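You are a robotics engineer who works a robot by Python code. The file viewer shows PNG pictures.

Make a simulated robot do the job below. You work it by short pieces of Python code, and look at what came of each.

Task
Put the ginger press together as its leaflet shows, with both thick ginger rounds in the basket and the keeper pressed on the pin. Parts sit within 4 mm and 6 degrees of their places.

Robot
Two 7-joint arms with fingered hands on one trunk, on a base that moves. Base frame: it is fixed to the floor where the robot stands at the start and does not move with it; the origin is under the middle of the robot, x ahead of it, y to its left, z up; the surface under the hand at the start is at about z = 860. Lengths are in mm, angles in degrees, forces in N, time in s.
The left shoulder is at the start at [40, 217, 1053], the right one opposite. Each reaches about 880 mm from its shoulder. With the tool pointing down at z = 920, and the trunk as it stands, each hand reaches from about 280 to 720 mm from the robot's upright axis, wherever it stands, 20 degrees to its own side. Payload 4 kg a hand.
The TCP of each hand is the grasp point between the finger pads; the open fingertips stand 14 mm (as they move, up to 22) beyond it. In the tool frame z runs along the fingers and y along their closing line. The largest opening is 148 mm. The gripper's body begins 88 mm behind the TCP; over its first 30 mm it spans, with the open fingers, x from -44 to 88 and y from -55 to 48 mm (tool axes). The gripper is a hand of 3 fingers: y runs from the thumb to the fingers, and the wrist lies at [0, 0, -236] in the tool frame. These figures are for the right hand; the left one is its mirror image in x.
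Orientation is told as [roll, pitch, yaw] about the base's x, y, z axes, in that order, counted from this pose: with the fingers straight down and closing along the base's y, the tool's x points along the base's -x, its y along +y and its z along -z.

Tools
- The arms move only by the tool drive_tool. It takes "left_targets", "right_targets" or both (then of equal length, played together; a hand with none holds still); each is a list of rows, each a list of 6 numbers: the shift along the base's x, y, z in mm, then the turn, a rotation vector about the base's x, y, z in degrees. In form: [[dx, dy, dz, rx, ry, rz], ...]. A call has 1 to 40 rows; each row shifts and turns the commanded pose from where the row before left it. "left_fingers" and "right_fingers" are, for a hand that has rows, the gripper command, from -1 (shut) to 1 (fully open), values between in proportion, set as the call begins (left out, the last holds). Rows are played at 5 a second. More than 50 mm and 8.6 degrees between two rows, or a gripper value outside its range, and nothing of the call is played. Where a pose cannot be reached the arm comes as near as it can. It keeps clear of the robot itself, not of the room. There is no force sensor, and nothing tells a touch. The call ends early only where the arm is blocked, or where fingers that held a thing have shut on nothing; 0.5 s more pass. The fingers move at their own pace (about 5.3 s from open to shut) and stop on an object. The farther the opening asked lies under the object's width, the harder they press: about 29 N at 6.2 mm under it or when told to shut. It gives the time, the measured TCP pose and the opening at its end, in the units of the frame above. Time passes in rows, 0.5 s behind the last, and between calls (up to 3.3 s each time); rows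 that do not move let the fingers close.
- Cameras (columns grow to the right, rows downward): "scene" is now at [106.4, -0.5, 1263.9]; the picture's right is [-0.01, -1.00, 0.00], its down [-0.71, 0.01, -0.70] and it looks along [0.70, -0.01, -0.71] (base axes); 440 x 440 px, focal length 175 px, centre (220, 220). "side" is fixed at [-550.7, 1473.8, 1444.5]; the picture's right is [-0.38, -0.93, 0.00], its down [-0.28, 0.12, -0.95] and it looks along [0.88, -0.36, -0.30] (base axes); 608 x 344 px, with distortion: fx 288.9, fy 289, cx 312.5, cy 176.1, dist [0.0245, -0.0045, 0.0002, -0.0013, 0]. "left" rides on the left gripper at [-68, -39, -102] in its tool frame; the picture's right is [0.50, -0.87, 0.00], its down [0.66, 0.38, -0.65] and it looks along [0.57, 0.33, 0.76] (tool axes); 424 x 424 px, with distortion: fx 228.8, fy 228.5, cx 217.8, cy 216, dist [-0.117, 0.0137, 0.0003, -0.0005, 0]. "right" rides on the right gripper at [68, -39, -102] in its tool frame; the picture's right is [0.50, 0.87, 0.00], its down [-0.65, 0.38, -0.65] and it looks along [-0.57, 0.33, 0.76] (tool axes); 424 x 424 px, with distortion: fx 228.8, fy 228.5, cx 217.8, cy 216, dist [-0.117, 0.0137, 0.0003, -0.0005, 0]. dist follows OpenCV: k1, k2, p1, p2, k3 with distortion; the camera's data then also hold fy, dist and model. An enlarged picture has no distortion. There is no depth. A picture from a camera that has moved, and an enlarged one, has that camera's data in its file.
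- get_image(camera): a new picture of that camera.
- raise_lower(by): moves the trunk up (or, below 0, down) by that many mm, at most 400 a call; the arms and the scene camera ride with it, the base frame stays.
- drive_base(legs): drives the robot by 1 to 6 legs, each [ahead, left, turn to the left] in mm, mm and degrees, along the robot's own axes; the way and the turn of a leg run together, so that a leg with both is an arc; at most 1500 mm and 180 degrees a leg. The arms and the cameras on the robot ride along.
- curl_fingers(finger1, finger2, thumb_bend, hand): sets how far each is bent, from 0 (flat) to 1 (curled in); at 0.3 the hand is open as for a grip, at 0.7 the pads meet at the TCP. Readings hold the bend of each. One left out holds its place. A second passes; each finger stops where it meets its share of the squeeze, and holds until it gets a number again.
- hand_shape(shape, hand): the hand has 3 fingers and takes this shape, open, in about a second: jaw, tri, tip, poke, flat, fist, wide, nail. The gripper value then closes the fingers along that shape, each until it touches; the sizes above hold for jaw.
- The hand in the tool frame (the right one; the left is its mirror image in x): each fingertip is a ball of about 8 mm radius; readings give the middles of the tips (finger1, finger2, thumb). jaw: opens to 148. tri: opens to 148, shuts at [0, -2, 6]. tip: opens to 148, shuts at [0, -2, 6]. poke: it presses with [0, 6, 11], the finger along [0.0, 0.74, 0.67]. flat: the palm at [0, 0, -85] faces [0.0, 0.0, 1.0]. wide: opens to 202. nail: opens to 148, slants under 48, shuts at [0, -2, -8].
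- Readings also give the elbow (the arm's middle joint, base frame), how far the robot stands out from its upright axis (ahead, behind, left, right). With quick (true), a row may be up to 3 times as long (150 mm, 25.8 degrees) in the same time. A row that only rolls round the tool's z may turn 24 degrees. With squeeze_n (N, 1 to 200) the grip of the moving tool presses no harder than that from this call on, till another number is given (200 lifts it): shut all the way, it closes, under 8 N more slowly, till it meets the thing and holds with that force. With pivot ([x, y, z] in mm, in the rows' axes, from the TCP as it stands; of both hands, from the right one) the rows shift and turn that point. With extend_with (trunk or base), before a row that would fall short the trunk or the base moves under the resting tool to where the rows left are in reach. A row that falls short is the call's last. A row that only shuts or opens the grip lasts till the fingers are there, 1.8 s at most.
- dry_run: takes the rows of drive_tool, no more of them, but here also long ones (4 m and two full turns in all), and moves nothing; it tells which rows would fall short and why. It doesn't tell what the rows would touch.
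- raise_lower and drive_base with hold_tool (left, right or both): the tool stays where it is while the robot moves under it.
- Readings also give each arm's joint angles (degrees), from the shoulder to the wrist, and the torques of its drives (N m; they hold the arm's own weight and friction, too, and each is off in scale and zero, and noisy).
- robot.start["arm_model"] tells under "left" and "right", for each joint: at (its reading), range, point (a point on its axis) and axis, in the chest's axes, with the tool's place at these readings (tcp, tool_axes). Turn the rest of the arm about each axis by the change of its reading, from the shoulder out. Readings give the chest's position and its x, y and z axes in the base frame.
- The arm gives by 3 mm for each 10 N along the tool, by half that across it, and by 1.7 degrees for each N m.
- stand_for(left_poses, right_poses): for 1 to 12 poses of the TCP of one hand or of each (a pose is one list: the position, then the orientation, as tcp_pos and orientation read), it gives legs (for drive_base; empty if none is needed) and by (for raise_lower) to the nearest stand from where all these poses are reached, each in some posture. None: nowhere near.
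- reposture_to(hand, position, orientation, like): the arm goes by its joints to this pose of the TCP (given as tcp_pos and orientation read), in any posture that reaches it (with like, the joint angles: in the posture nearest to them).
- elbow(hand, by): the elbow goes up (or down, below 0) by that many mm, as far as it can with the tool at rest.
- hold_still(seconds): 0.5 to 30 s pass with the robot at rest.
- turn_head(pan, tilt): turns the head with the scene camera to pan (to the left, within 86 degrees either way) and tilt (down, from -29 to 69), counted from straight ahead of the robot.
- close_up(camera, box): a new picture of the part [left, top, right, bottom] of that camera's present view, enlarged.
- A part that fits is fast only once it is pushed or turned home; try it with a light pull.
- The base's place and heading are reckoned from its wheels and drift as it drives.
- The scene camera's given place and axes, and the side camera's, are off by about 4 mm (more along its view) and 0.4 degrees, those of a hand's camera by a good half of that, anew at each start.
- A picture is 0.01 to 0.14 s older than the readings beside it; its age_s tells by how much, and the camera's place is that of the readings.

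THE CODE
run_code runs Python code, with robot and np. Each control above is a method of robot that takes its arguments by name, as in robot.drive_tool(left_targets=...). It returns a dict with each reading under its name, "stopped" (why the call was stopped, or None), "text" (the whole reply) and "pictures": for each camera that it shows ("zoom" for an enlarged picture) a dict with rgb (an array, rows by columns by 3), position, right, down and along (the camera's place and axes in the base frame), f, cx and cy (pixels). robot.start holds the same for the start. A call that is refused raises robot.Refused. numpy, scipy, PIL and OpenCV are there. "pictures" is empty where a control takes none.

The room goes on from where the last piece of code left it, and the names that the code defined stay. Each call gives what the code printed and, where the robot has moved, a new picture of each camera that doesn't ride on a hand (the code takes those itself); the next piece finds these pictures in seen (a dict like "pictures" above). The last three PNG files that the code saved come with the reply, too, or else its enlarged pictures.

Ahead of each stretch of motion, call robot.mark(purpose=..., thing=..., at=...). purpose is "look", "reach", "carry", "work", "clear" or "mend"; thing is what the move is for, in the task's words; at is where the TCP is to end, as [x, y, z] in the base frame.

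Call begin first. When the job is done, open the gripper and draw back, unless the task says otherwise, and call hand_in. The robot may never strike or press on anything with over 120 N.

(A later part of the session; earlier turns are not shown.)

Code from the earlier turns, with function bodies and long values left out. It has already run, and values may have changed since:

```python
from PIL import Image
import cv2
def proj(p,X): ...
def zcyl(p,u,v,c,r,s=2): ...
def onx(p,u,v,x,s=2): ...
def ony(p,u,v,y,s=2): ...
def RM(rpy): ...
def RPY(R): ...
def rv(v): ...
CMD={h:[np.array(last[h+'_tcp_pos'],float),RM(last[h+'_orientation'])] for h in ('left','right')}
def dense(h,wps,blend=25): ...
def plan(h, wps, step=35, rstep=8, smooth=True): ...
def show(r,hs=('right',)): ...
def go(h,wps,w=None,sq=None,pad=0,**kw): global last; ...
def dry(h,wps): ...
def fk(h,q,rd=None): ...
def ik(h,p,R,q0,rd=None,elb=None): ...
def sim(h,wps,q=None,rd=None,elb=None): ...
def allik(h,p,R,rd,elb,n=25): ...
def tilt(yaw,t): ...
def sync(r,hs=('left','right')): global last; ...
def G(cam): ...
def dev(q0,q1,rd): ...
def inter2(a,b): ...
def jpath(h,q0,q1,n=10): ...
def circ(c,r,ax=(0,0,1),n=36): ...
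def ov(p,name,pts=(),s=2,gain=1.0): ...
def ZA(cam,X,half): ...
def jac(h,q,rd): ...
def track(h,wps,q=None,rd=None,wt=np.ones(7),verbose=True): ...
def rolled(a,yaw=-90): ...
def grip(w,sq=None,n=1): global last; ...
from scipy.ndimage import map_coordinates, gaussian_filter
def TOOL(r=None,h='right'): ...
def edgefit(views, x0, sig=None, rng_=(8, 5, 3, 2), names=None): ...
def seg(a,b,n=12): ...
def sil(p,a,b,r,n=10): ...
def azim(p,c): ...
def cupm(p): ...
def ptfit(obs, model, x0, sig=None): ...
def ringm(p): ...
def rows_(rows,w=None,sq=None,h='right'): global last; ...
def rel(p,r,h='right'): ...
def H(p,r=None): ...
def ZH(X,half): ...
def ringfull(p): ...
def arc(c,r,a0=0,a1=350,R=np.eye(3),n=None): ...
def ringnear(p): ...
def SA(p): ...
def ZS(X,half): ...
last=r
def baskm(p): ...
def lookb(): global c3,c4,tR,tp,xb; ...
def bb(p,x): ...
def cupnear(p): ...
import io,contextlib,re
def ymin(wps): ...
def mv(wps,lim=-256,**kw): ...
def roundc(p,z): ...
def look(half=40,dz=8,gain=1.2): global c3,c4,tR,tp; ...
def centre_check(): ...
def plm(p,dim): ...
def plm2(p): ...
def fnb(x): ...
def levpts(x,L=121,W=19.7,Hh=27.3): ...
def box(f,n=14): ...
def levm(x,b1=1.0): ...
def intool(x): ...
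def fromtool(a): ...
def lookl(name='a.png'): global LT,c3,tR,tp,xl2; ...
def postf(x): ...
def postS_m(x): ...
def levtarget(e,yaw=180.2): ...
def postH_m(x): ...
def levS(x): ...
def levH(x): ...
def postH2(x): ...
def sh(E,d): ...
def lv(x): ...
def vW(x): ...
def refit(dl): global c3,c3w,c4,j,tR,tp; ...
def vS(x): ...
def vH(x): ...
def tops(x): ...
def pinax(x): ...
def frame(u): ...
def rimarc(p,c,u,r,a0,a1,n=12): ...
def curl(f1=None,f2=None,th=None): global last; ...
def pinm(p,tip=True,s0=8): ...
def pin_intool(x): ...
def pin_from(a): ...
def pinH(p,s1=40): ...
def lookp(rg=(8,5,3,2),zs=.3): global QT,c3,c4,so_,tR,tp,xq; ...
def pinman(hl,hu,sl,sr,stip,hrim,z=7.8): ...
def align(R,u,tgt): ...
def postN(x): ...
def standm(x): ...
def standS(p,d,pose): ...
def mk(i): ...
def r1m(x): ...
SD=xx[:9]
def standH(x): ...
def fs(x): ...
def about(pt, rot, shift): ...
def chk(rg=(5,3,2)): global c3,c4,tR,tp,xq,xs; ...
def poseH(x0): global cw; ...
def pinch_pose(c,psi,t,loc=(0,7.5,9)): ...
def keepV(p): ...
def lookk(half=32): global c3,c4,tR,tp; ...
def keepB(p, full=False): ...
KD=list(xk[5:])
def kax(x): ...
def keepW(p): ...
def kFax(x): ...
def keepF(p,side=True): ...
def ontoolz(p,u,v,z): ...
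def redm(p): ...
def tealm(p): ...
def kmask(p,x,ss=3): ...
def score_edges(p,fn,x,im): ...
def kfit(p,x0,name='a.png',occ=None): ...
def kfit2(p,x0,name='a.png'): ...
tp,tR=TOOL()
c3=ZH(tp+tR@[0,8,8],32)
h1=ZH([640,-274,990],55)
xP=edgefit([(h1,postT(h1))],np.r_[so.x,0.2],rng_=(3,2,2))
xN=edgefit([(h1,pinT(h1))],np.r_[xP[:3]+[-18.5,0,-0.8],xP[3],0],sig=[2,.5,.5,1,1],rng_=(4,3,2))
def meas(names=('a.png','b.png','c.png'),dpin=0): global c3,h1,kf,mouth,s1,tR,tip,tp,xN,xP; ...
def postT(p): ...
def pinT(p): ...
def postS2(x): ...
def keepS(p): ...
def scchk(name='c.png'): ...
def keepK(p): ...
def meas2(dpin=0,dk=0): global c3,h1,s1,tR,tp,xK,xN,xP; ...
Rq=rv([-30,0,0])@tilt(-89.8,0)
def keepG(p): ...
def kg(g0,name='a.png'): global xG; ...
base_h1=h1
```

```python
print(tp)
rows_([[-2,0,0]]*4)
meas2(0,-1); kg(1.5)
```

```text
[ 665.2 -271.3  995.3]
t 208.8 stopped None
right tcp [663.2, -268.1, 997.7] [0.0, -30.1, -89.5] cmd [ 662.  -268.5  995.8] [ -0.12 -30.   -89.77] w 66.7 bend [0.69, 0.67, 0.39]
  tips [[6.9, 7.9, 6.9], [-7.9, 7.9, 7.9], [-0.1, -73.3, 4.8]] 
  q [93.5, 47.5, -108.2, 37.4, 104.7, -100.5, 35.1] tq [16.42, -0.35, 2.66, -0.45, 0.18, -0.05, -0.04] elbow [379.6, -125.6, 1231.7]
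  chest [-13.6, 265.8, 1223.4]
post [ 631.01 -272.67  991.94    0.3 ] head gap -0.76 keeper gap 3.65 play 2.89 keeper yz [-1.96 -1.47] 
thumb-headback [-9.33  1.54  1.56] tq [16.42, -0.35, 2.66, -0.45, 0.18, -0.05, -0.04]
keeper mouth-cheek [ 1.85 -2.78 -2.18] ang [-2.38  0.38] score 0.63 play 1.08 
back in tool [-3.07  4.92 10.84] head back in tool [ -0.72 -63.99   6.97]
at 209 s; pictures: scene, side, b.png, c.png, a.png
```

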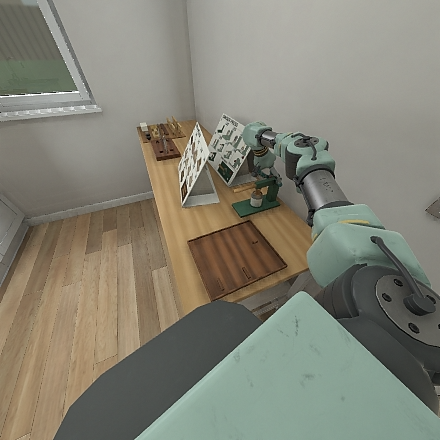

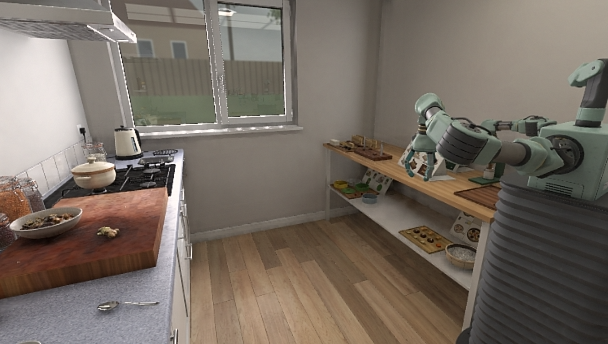

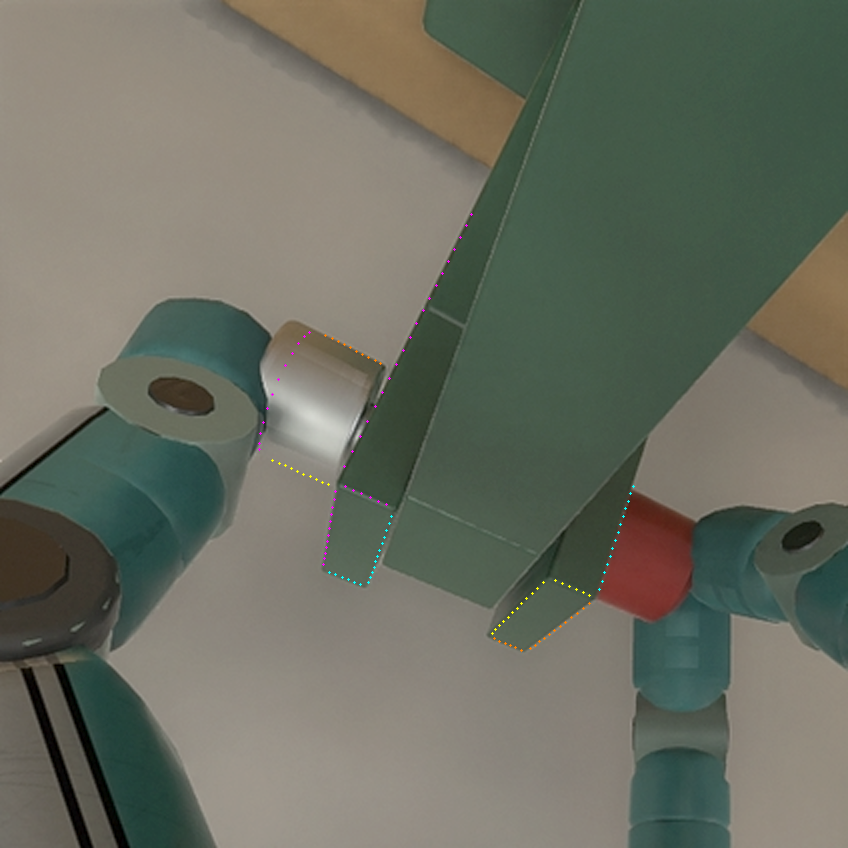

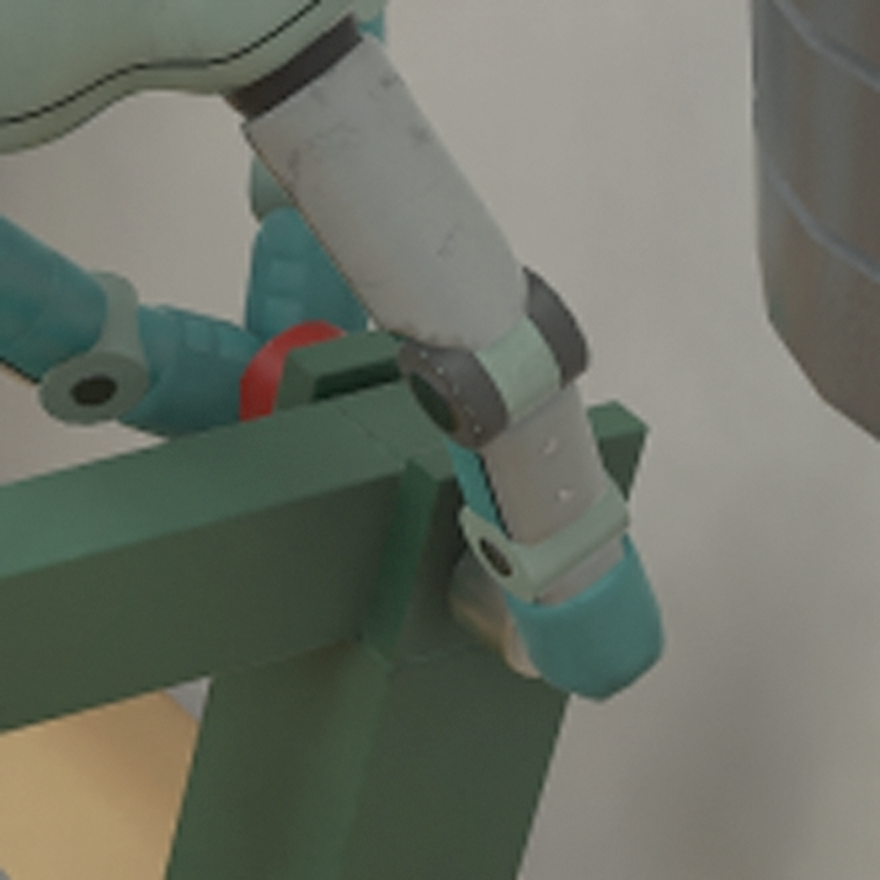

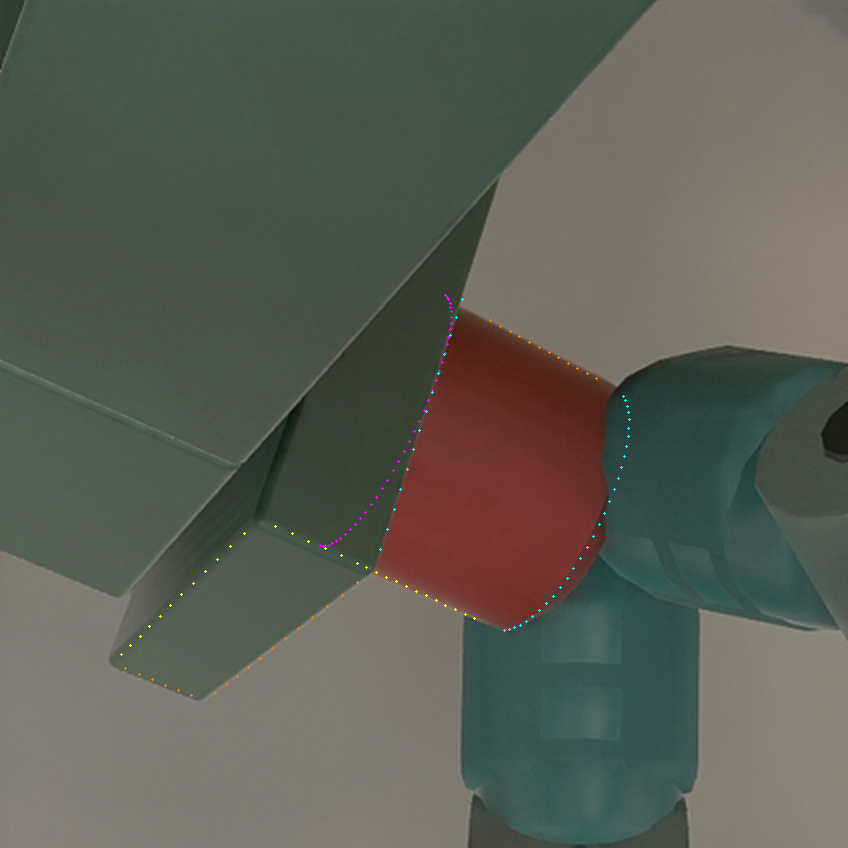

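```python
def asm(p):  # x: post(3), yaw, head gap, keeper gap, head dy,dz, keeper dy,dz
    def fn(x):
        f=postf(x[:4]); xo=SD[0]; r,r2,ch,h=KD
        a=f(-xo-x[4],x[6],x[7]); b=f(xo+x[5],x[8],x[9]); u=(b-a)/np.linalg.norm(b-a)
        E=sil(p,a-13*u,a-2*u,10,12)+[rimarc(p,a-.5*u,u,9.8,-75,75,20)]
        E+=[rimarc(p,b+(h-ch)*u,u,r,*ARC,24)]+sil(p,b+8*u,b+(h-ch-2)*u,r,10)
        return E
    return fn
ARC=(10,80)
def fitasm(g1,g2,name='a.png'):
    global hA,xA,tp,tR
    tp,tR=TOOL(); hA=ZH([634,-274,990],42); im=gaussian_filter(np.sqrt(hA['rgb'].astype(float)),(0.8,0.8,0)); best=None
    with contextlib.redirect_stdout(io.StringIO()):
        xp=edgefit([(hA,postT(hA))],xP,sig=[2,2,2,.3],rng_=(8,5,3,2,2))
        for d1 in(-.8,0,.8):
          for d2 in(-.8,0,.8):
            for dz in (-.8,.4):
                y=edgefit([(hA,asm(hA))],np.r_[xp,g1+d1,g2+d2,0,dz,-.5,-1],sig=[.01]*4+[3,3,.3,.6,.3,.6],rng_=(5,3,2,2)); sc=score_edges(hA,asm(hA),y,im)
                if best is None or sc>best[0]: best=(sc,y)
    xA=best[1]; print(xA,'play %.2f score %.2f'%(xA[4]+xA[5],best[0])); ov(hA,name,asm(hA)(xA)+postT(hA)(xA[:4]),gain=1.3)
fitasm(1.2,1.2)
ov(ZH([611,-274,990],16),'b.png',gain=1.3)
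```

```text
[ 630.98 -272.66  991.97    0.33    1.45    2.72    0.07    0.07   -3.45   -2.19] play 4.17 score 0.87
at 209 s; pictures: a.png, b.png
```

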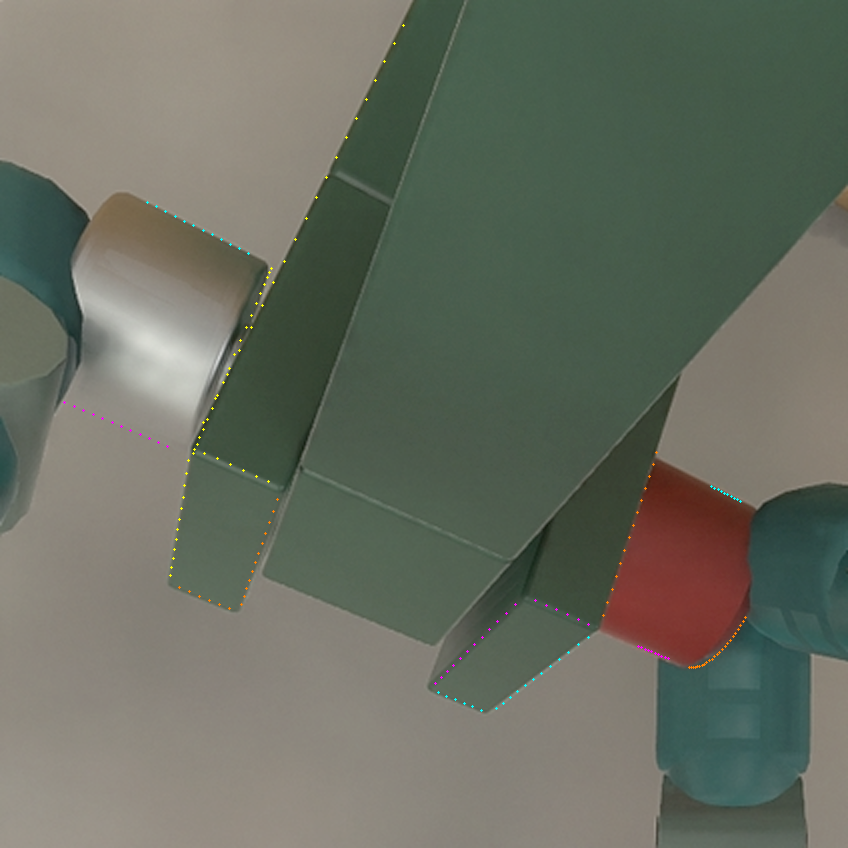

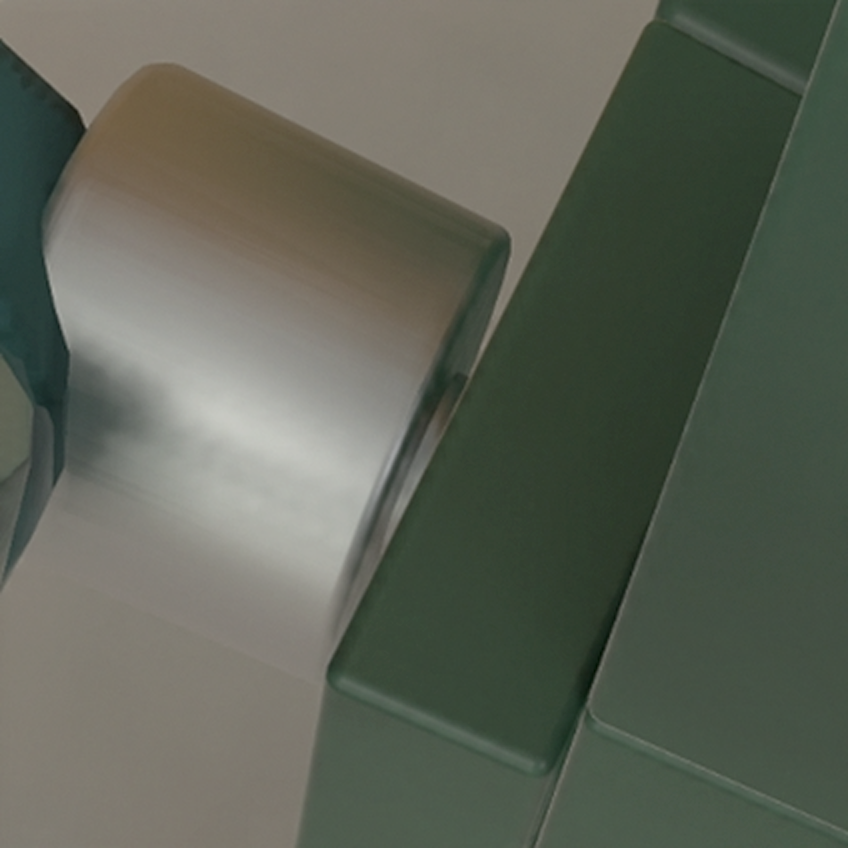

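```python
def ortho(p,xp,name=None,s=11,x0=-38,x1=46,gain=1.4):
    # resample picture on the plane through the pin axis that faces the camera
    f=postf(xp); c=f(0,0,-0.5); u=f(1,0,-0.5)-c; d=p['position']-c; d-=u*(d@u); d/=np.linalg.norm(d); w=np.cross(u,d); w*=np.sign(w[2])
    A,B=np.meshgrid(np.arange(x0,x1,1/s),np.arange(16,-16,-1/s)); X=c+A[...,None]*u+B[...,None]*w+0.75*d
    uv=proj(p,X.reshape(-1,3)).reshape(*A.shape,2).astype(np.float32)-.5
    im=cv2.remap(p['rgb'],uv[...,0],uv[...,1],cv2.INTER_CUBIC); im=(255*(im/255.)**(1/gain)).astype(np.uint8)
    for k in range(x0,x1):
        for yy in (0,im.shape[0]-14): cv2.line(im,(int((k-x0)*s),yy),(int((k-x0)*s),yy+(14 if k%5==0 else 6)),(255,255,0),1)
        if k%10==0: cv2.putText(im,str(k),(int((k-x0)*s)-8,30),0,.45,(255,255,0),1)
    if name: Image.fromarray(im).save(name)
    return im
with contextlib.redirect_stdout(io.StringIO()): xPb=edgefit([(base_h1,postT(base_h1))],np.array([630.45,-273.14,990.68,0]),sig=[2,2,2,.3],rng_=(3,2,2))
o0=ortho(base_h1,xPb); o1=ortho(hA,xA[:4]); Image.fromarray(np.vstack([o0,o1])).save('a.png')
```

```text
at 209 s; pictures: a.png
```

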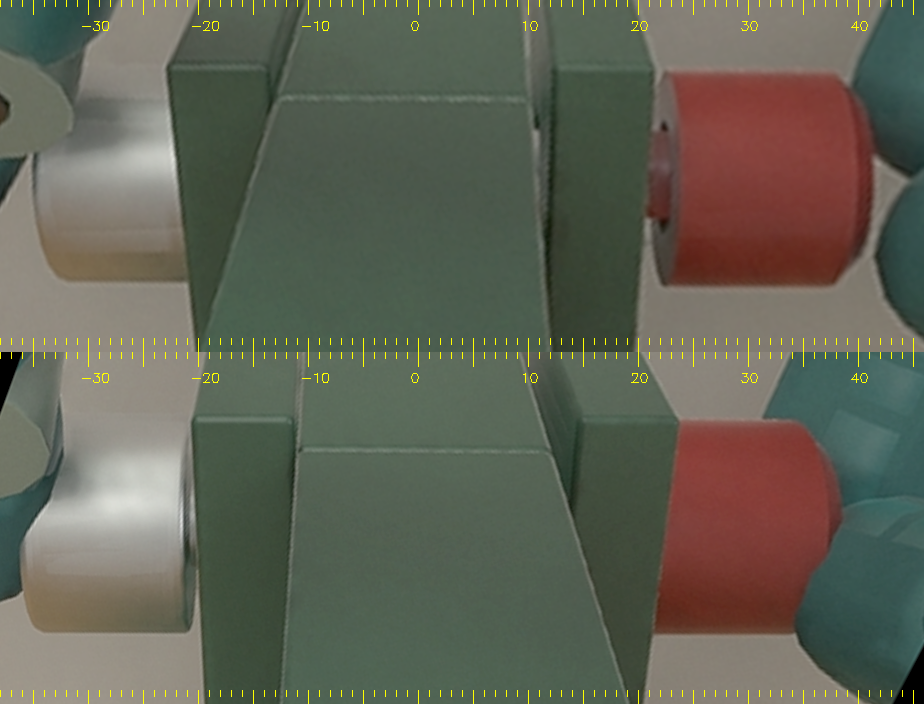

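```python
curl(th=0.45)
print(last['right_tcp_pos'],last['right_joint torques'])
def shot():
    global hA,xP,tp,tR
    tp,tR=TOOL(); hA=ZH([634,-274,990],46)
    with contextlib.redirect_stdout(io.StringIO()): xP=edgefit([(hA,postT(hA))],xP,sig=[2,2,2,.3],rng_=(10,6,3,2,2))
    print('post',xP); return ortho(hA,xP)
o2=shot(); Image.fromarray(np.vstack([o1,o2])).save('a.png'); ov(ZS([635,-274,995],60),'b.png',gain=1.3)
```

```text
t 209.6 None bend [0.7, 0.69, 0.4] tips [[6.5, 6.3, 6.6], [-7.3, 6.5, 6.8], [0.4, -75.8, 2.8]] w 67.6
[666.4, -269.5, 994.2] [15.82, 1.18, 2.16, -0.76, 0.46, -1.27, -0.02]
post [ 632.29 -273.38  989.67    0.3 ]
at 210 s; pictures: scene, side, a.png, b.png
```

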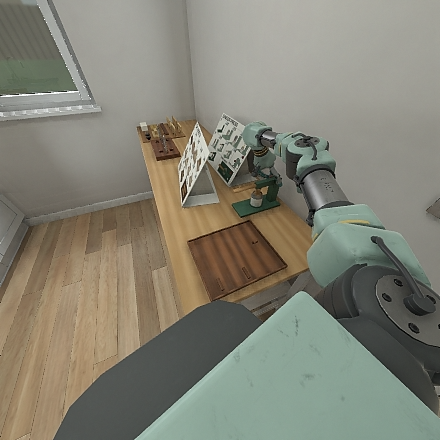

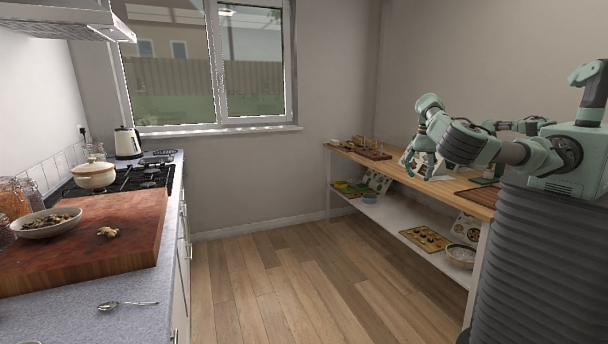

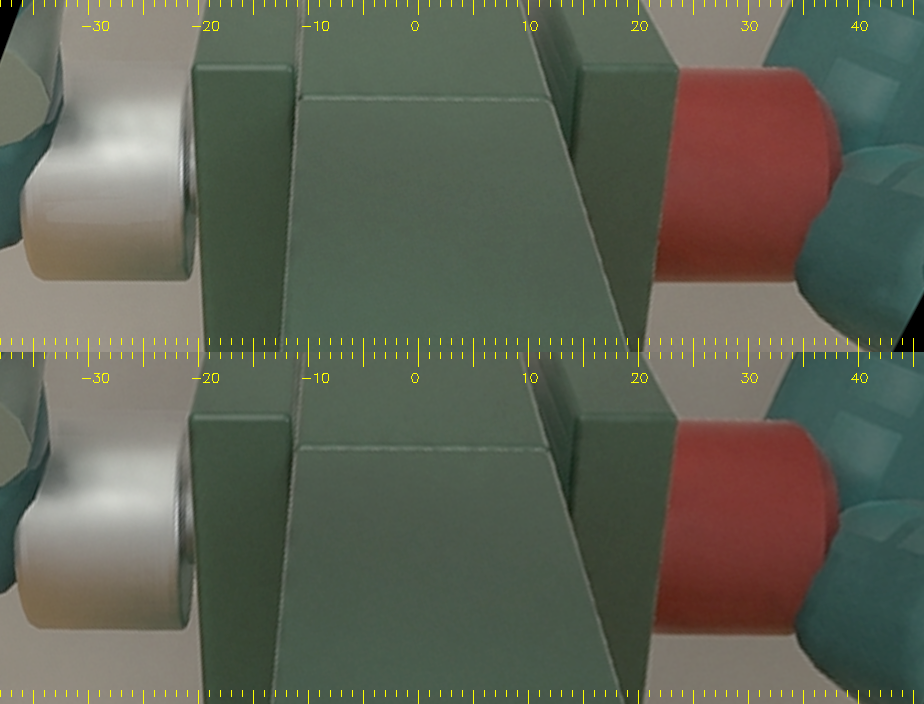

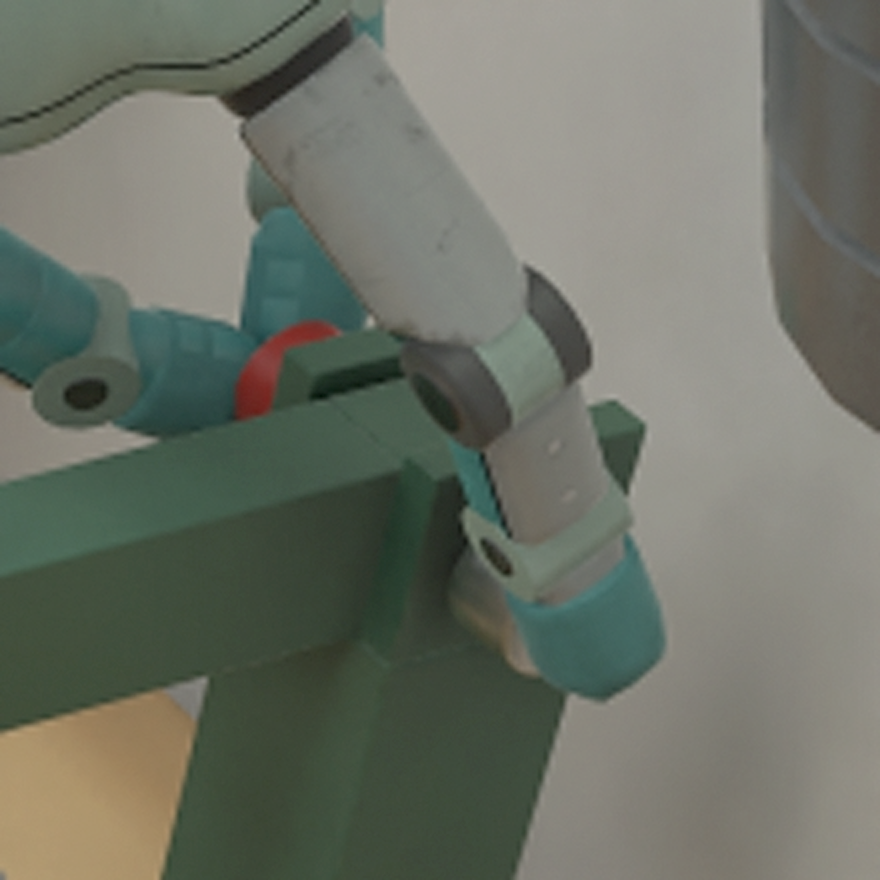

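```python
rows_([[0.3,0,0]]*4)
o3=shot(); Image.fromarray(np.vstack([o1,o2,o3])).save('a.png')
```

```text
t 210.5 stopped None
right tcp [666.6, -269.9, 994.4] [0.4, -29.9, -89.5] cmd [ 663.2 -268.5  995.8] [ -0.12 -30.   -89.77] w 67.6 bend [0.7, 0.69, 0.4]
  tips [[6.5, 6.3, 6.6], [-7.3, 6.5, 6.8], [0.4, -75.8, 2.8]] 
  q [93.5, 47.5, -108.1, 37.2, 104.5, -99.9, 34.7] tq [16.63, 0.47, 2.21, -1.6, 0.03, -1.36, -0.07] elbow [380.6, -126.6, 1230.8]
  chest [-12.2, 266.3, 1223.4]
post [ 632.25 -273.44  989.82    0.39]
at 211 s; pictures: scene, side, a.png
```

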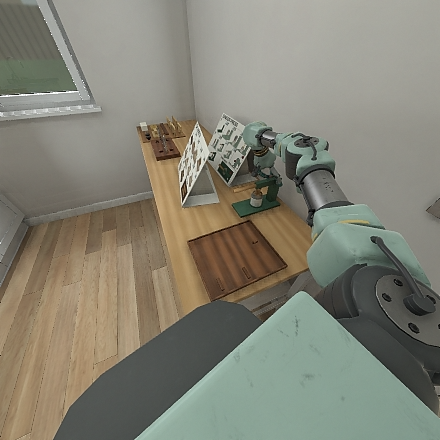

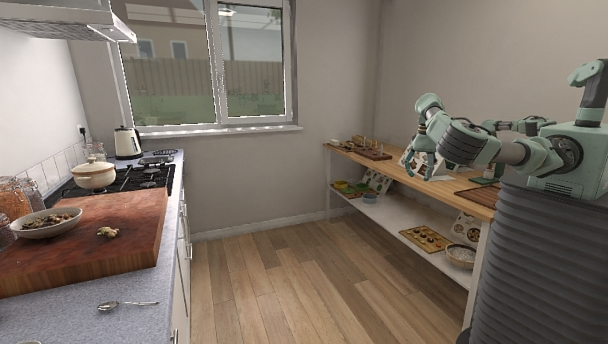

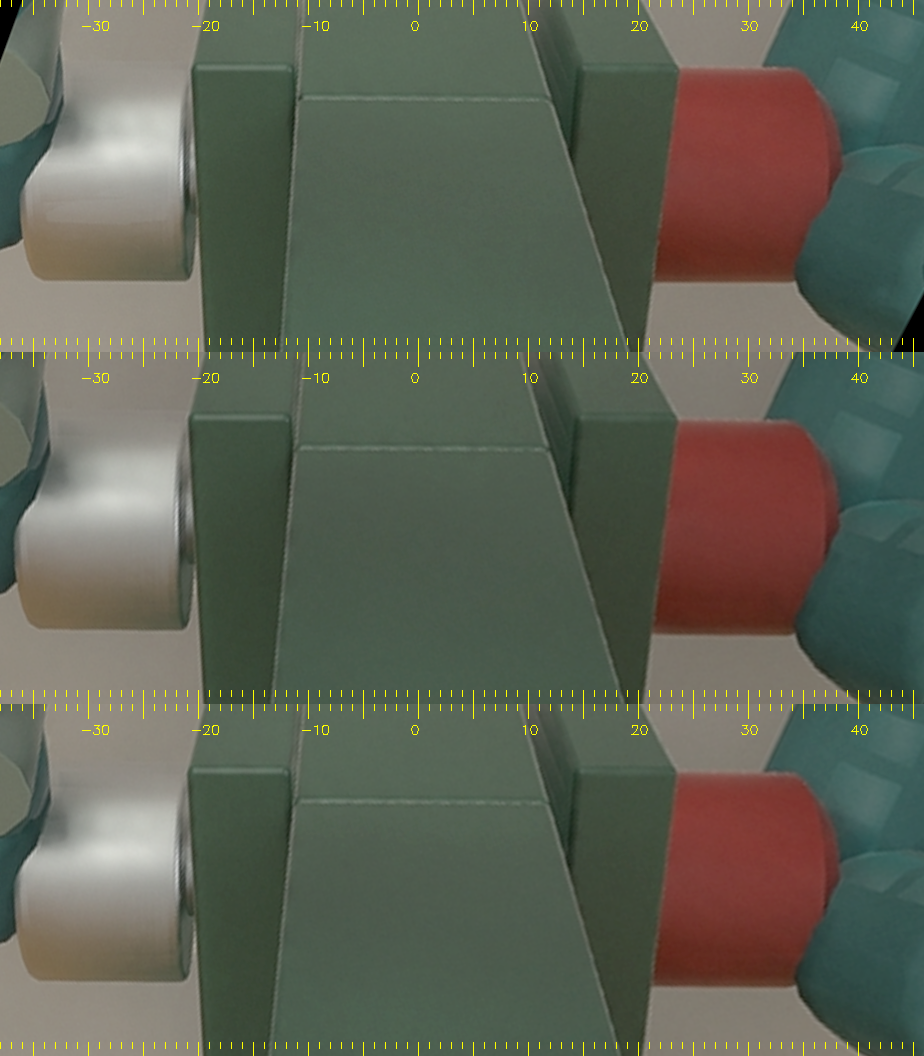

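```python
rows_([[2.5,0,0]])
curl(0.60,0.60,0.33)
o4=shot(); Image.fromarray(np.vstack([o0,o3,o4])).save('a.png'); print(tp,last['right_joint torques']); ov(ZS([635,-274,995],60),'b.png',gain=1.3)
```

```text
t 211.1 stopped None
right tcp [666.2, -270.1, 994.8] [0.3, -29.9, -89.6] cmd [ 665.7 -268.5  995.8] [ -0.12 -30.   -89.77] w 67.7 bend [0.7, 0.69, 0.4]
  tips [[6.6, 4.3, 6.2], [-6.4, 5.0, 7.0], [0.4, -76.4, 1.7]] 
  q [93.1, 46.6, -107.9, 35.2, 104.5, -99.6, 33.5] tq [17.45, 0.02, 2.58, -1.63, -0.46, -0.81, -0.2] elbow [383.1, -122.1, 1227.1]
  chest [-13.3, 265.5, 1223.2]
t 212.2 None bend [0.6, 0.6, 0.34] tips [[22.6, 14.4, 5.9], [-23.1, 12.6, 6.1], [-0.1, -81.6, 5.3]] w 82.3
post [ 631.12 -272.04  990.02    0.31]
[ 665.4 -268.9  994.6] [18.7, -0.08, 2.67, -0.9, -0.43, -0.2, -0.12]
at 212 s; pictures: scene, side, a.png, b.png
```

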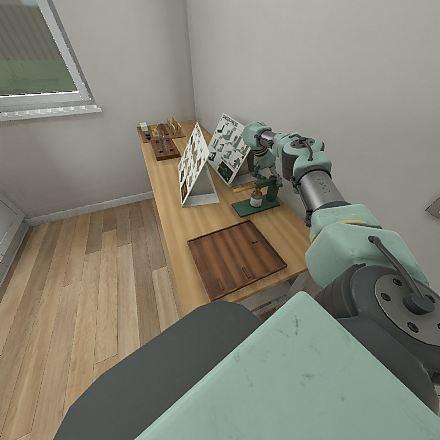

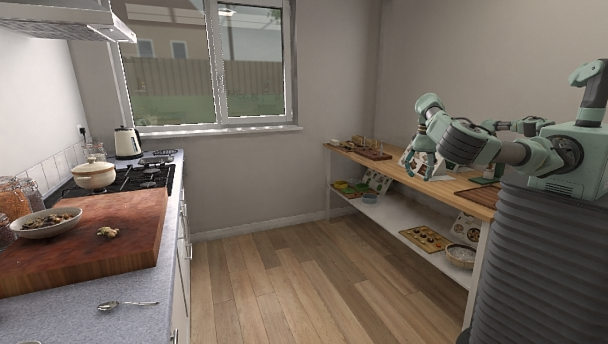

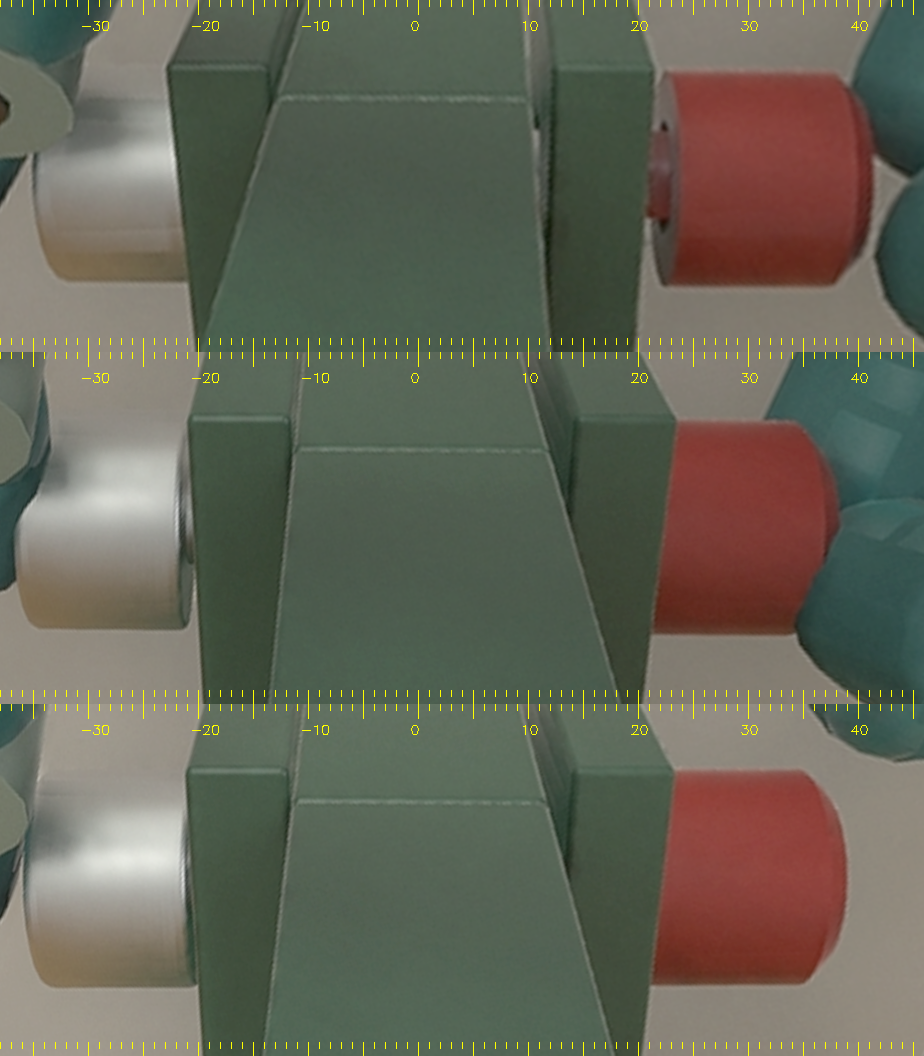

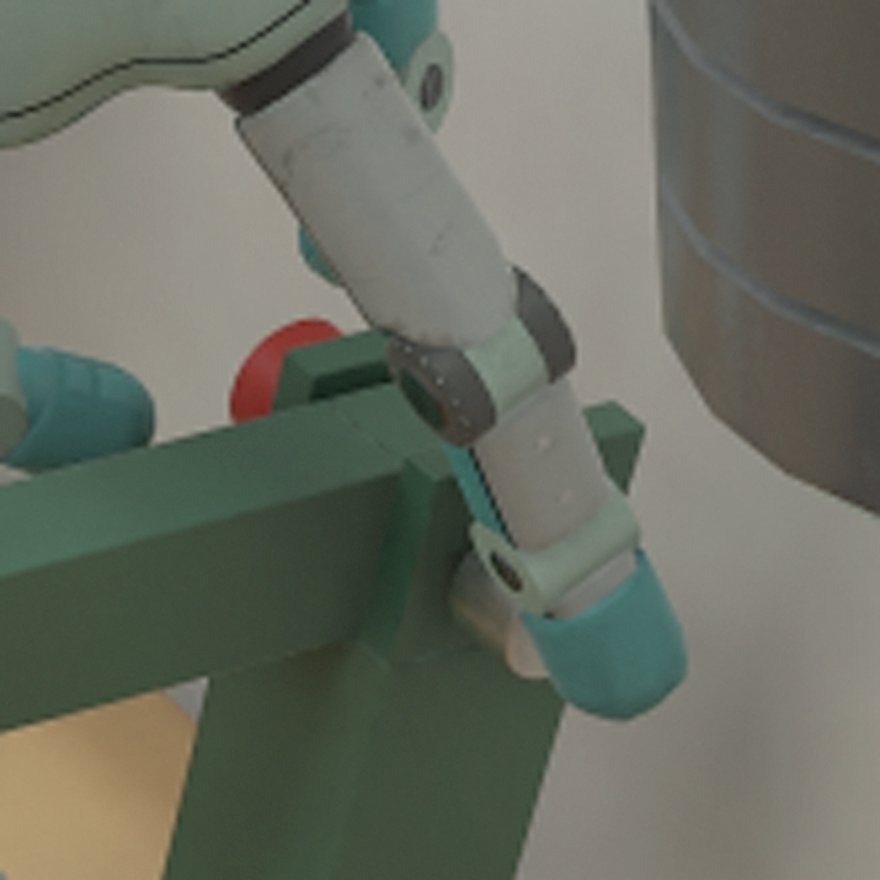

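```python
robot.mark(purpose='work',thing='keeper',at=[659,-268,997])
rows_([[-4.4,0.3,0.5],[-4.5,0.2,0.4],[-4.4,0.2,0.3]],sq=10)
curl(0.68,0.68)
o5=shot(); print(tp,last['right_joint torques'])
rows_([[0,0,0],[1.5,0,0],[1.5,0,0],[1.5,0,0],[1.0,0,0]])
o6=shot(); Image.fromarray(np.vstack([o4,o5,o6])).save('a.png'); ov(ZS([635,-274,995],60),'b.png',gain=1.3); ov(hA,'c.png',gain=1.3)
```

```text
t 213.3 stopped None
right tcp [651.3, -269.1, 996.7] [0.0, -30.1, -89.7] cmd [ 652.4 -267.8  997. ] [ -0.12 -30.   -89.77] w 83.8 bend [0.6, 0.6, 0.33]
  tips [[22.6, 14.4, 5.9], [-23.1, 12.6, 6.1], [0.0, -83.1, 4.9]] 
  q [94.8, 50.7, -108.6, 44.5, 104.6, -102.3, 39.6] tq [18.12, -0.66, 3.4, -0.88, -0.32, -0.31, -0.11] elbow [367.4, -142.2, 1234.9]
  chest [-14.5, 265.7, 1224.0]
t 214.6 None bend [0.64, 0.64, 0.33] tips [[14.3, 7.9, 7.6], [-15.9, 8.1, 8.3], [0.0, -83.1, 4.9]] w 76.9
post [ 630.82 -273.05  991.08    0.37]
[ 651.6 -269.   996.8] [17.44, -1.44, 3.47, -1.19, -0.34, -0.28, -0.18]
t 215.8 stopped None
right tcp [657.1, -269.7, 997.0] [-0.1, -30.1, -89.8] cmd [ 657.9 -267.8  997. ] [ -0.12 -30.   -89.77] w 75.7 bend [0.64, 0.64, 0.33]
  tips [[16.2, 7.6, 7.1], [-16.0, 6.9, 8.2], [0.0, -83.1, 4.9]] 
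  q [94.1, 49.1, -108.1, 41.0, 104.6, -101.8, 37.6] tq [17.65, -1.96, 3.73, -1.05, -0.4, 0.23, -0.18] elbow [376.8, -135.9, 1232.0]
  chest [-14.7, 266.0, 1224.0]
post [ 631.95 -273.76  991.04    0.29]
at 216 s; pictures: scene, side, a.png, b.png, c.png
```

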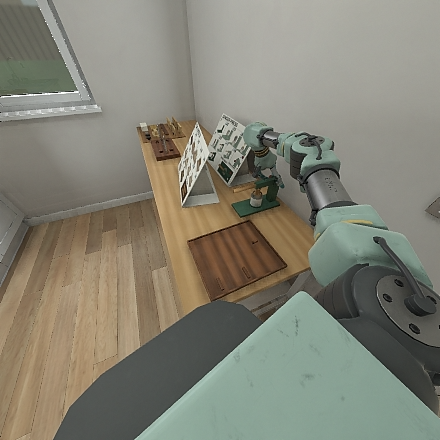

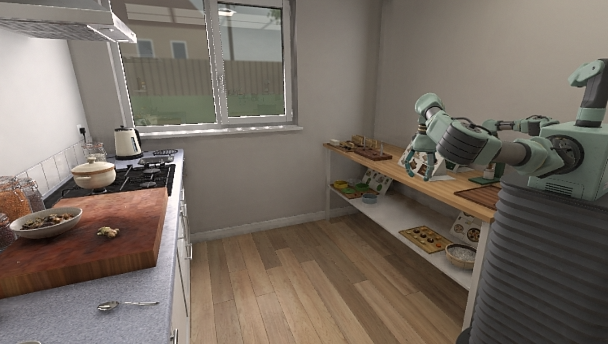

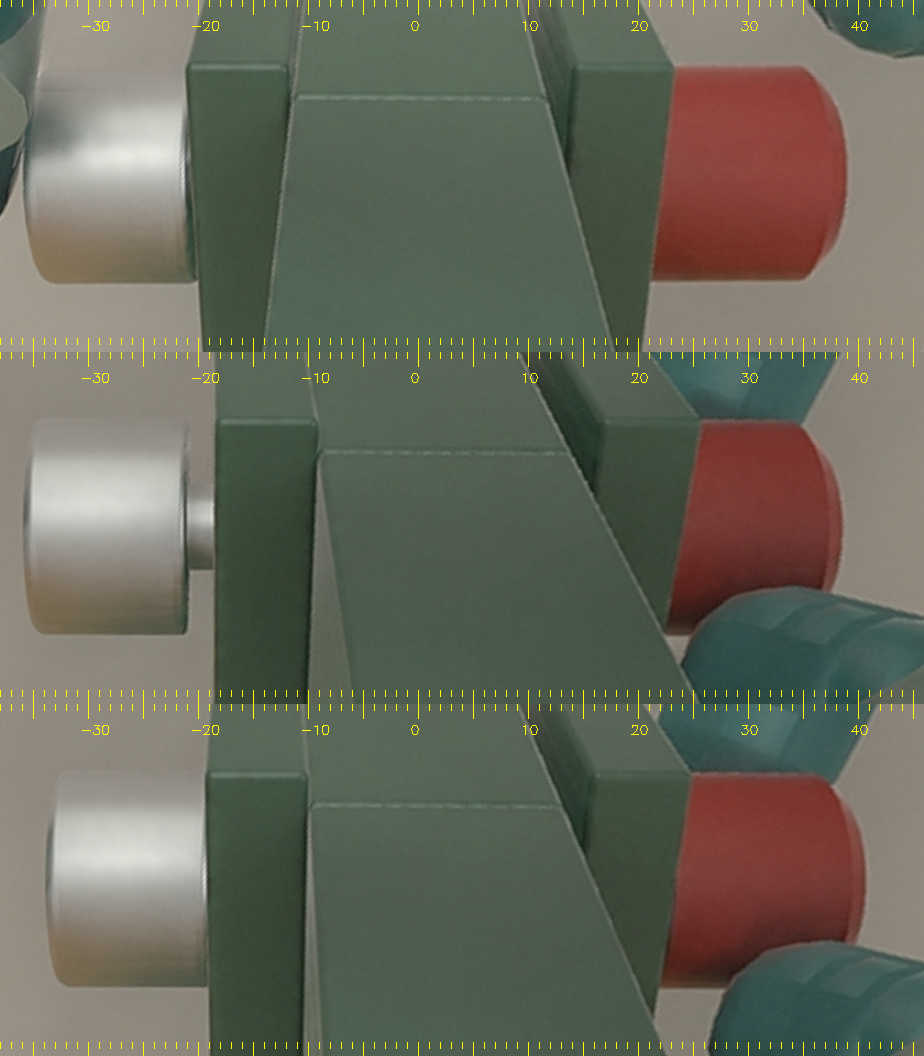

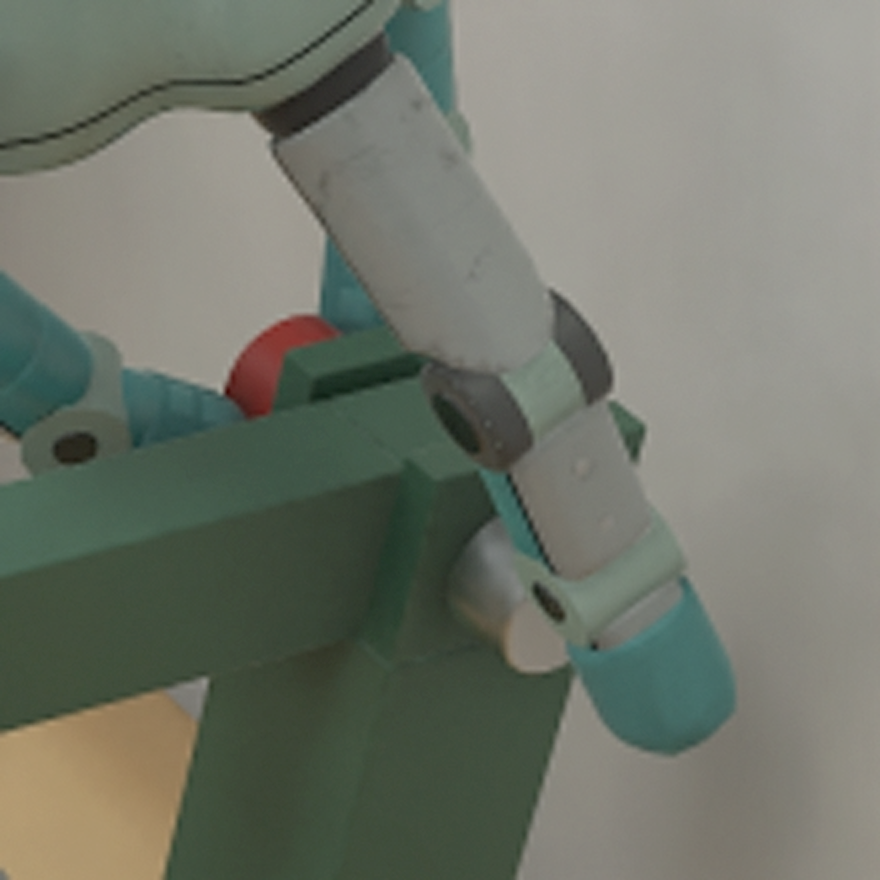

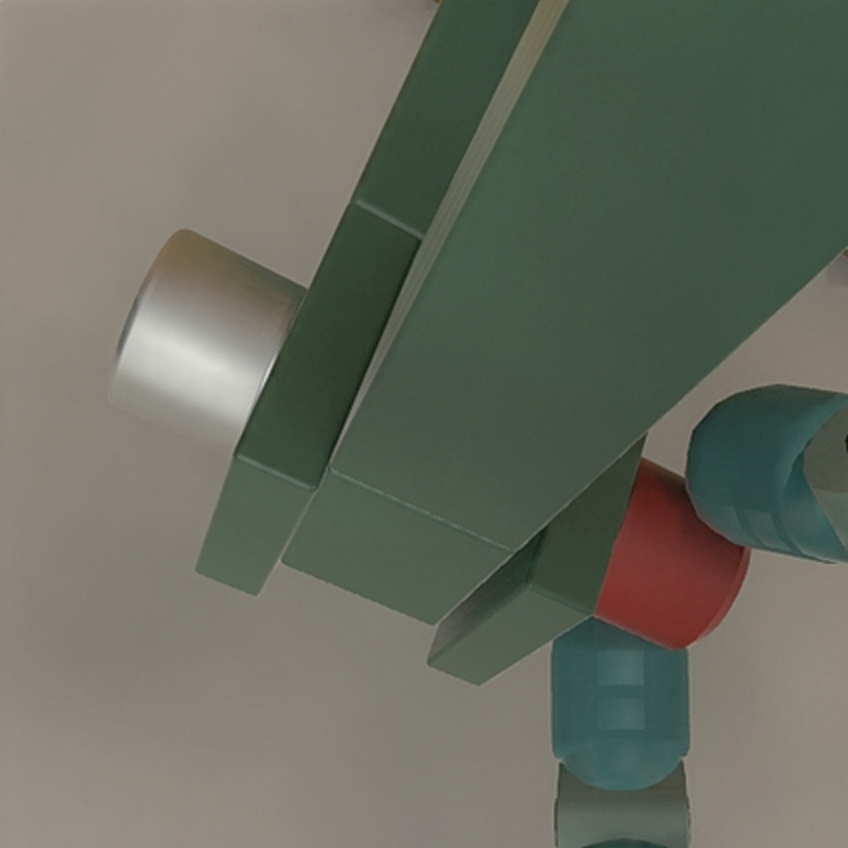

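```python
rows_([[1.8,0,0],[1.7,0,0]])
o7=shot(); Image.fromarray(np.vstack([o5,o6,o7])).save('a.png'); ov(ZS([635,-274,995],60),'b.png',gain=1.3); ov(hA,'c.png',gain=1.3)
```

```text
t 216.5 stopped None
right tcp [659.9, -269.0, 996.5] [-0.2, -30.2, -89.7] cmd [ 661.4 -267.8  997. ] [ -0.12 -30.   -89.77] w 74.9 bend [0.65, 0.65, 0.33]
  tips [[16.5, 4.6, 8.0], [-15.7, 5.3, 7.9], [0.0, -83.1, 4.9]] 
  q [93.5, 47.9, -107.7, 38.1, 104.6, -101.2, 35.8] tq [18.28, -2.3, 3.62, -0.91, -0.53, 0.54, -0.19] elbow [376.4, -127.5, 1232.1]
  chest [-15.3, 266.6, 1224.6]
post [ 631.57 -272.36  990.5     0.35]
at 216 s; pictures: scene, side, a.png, b.png, c.png
```

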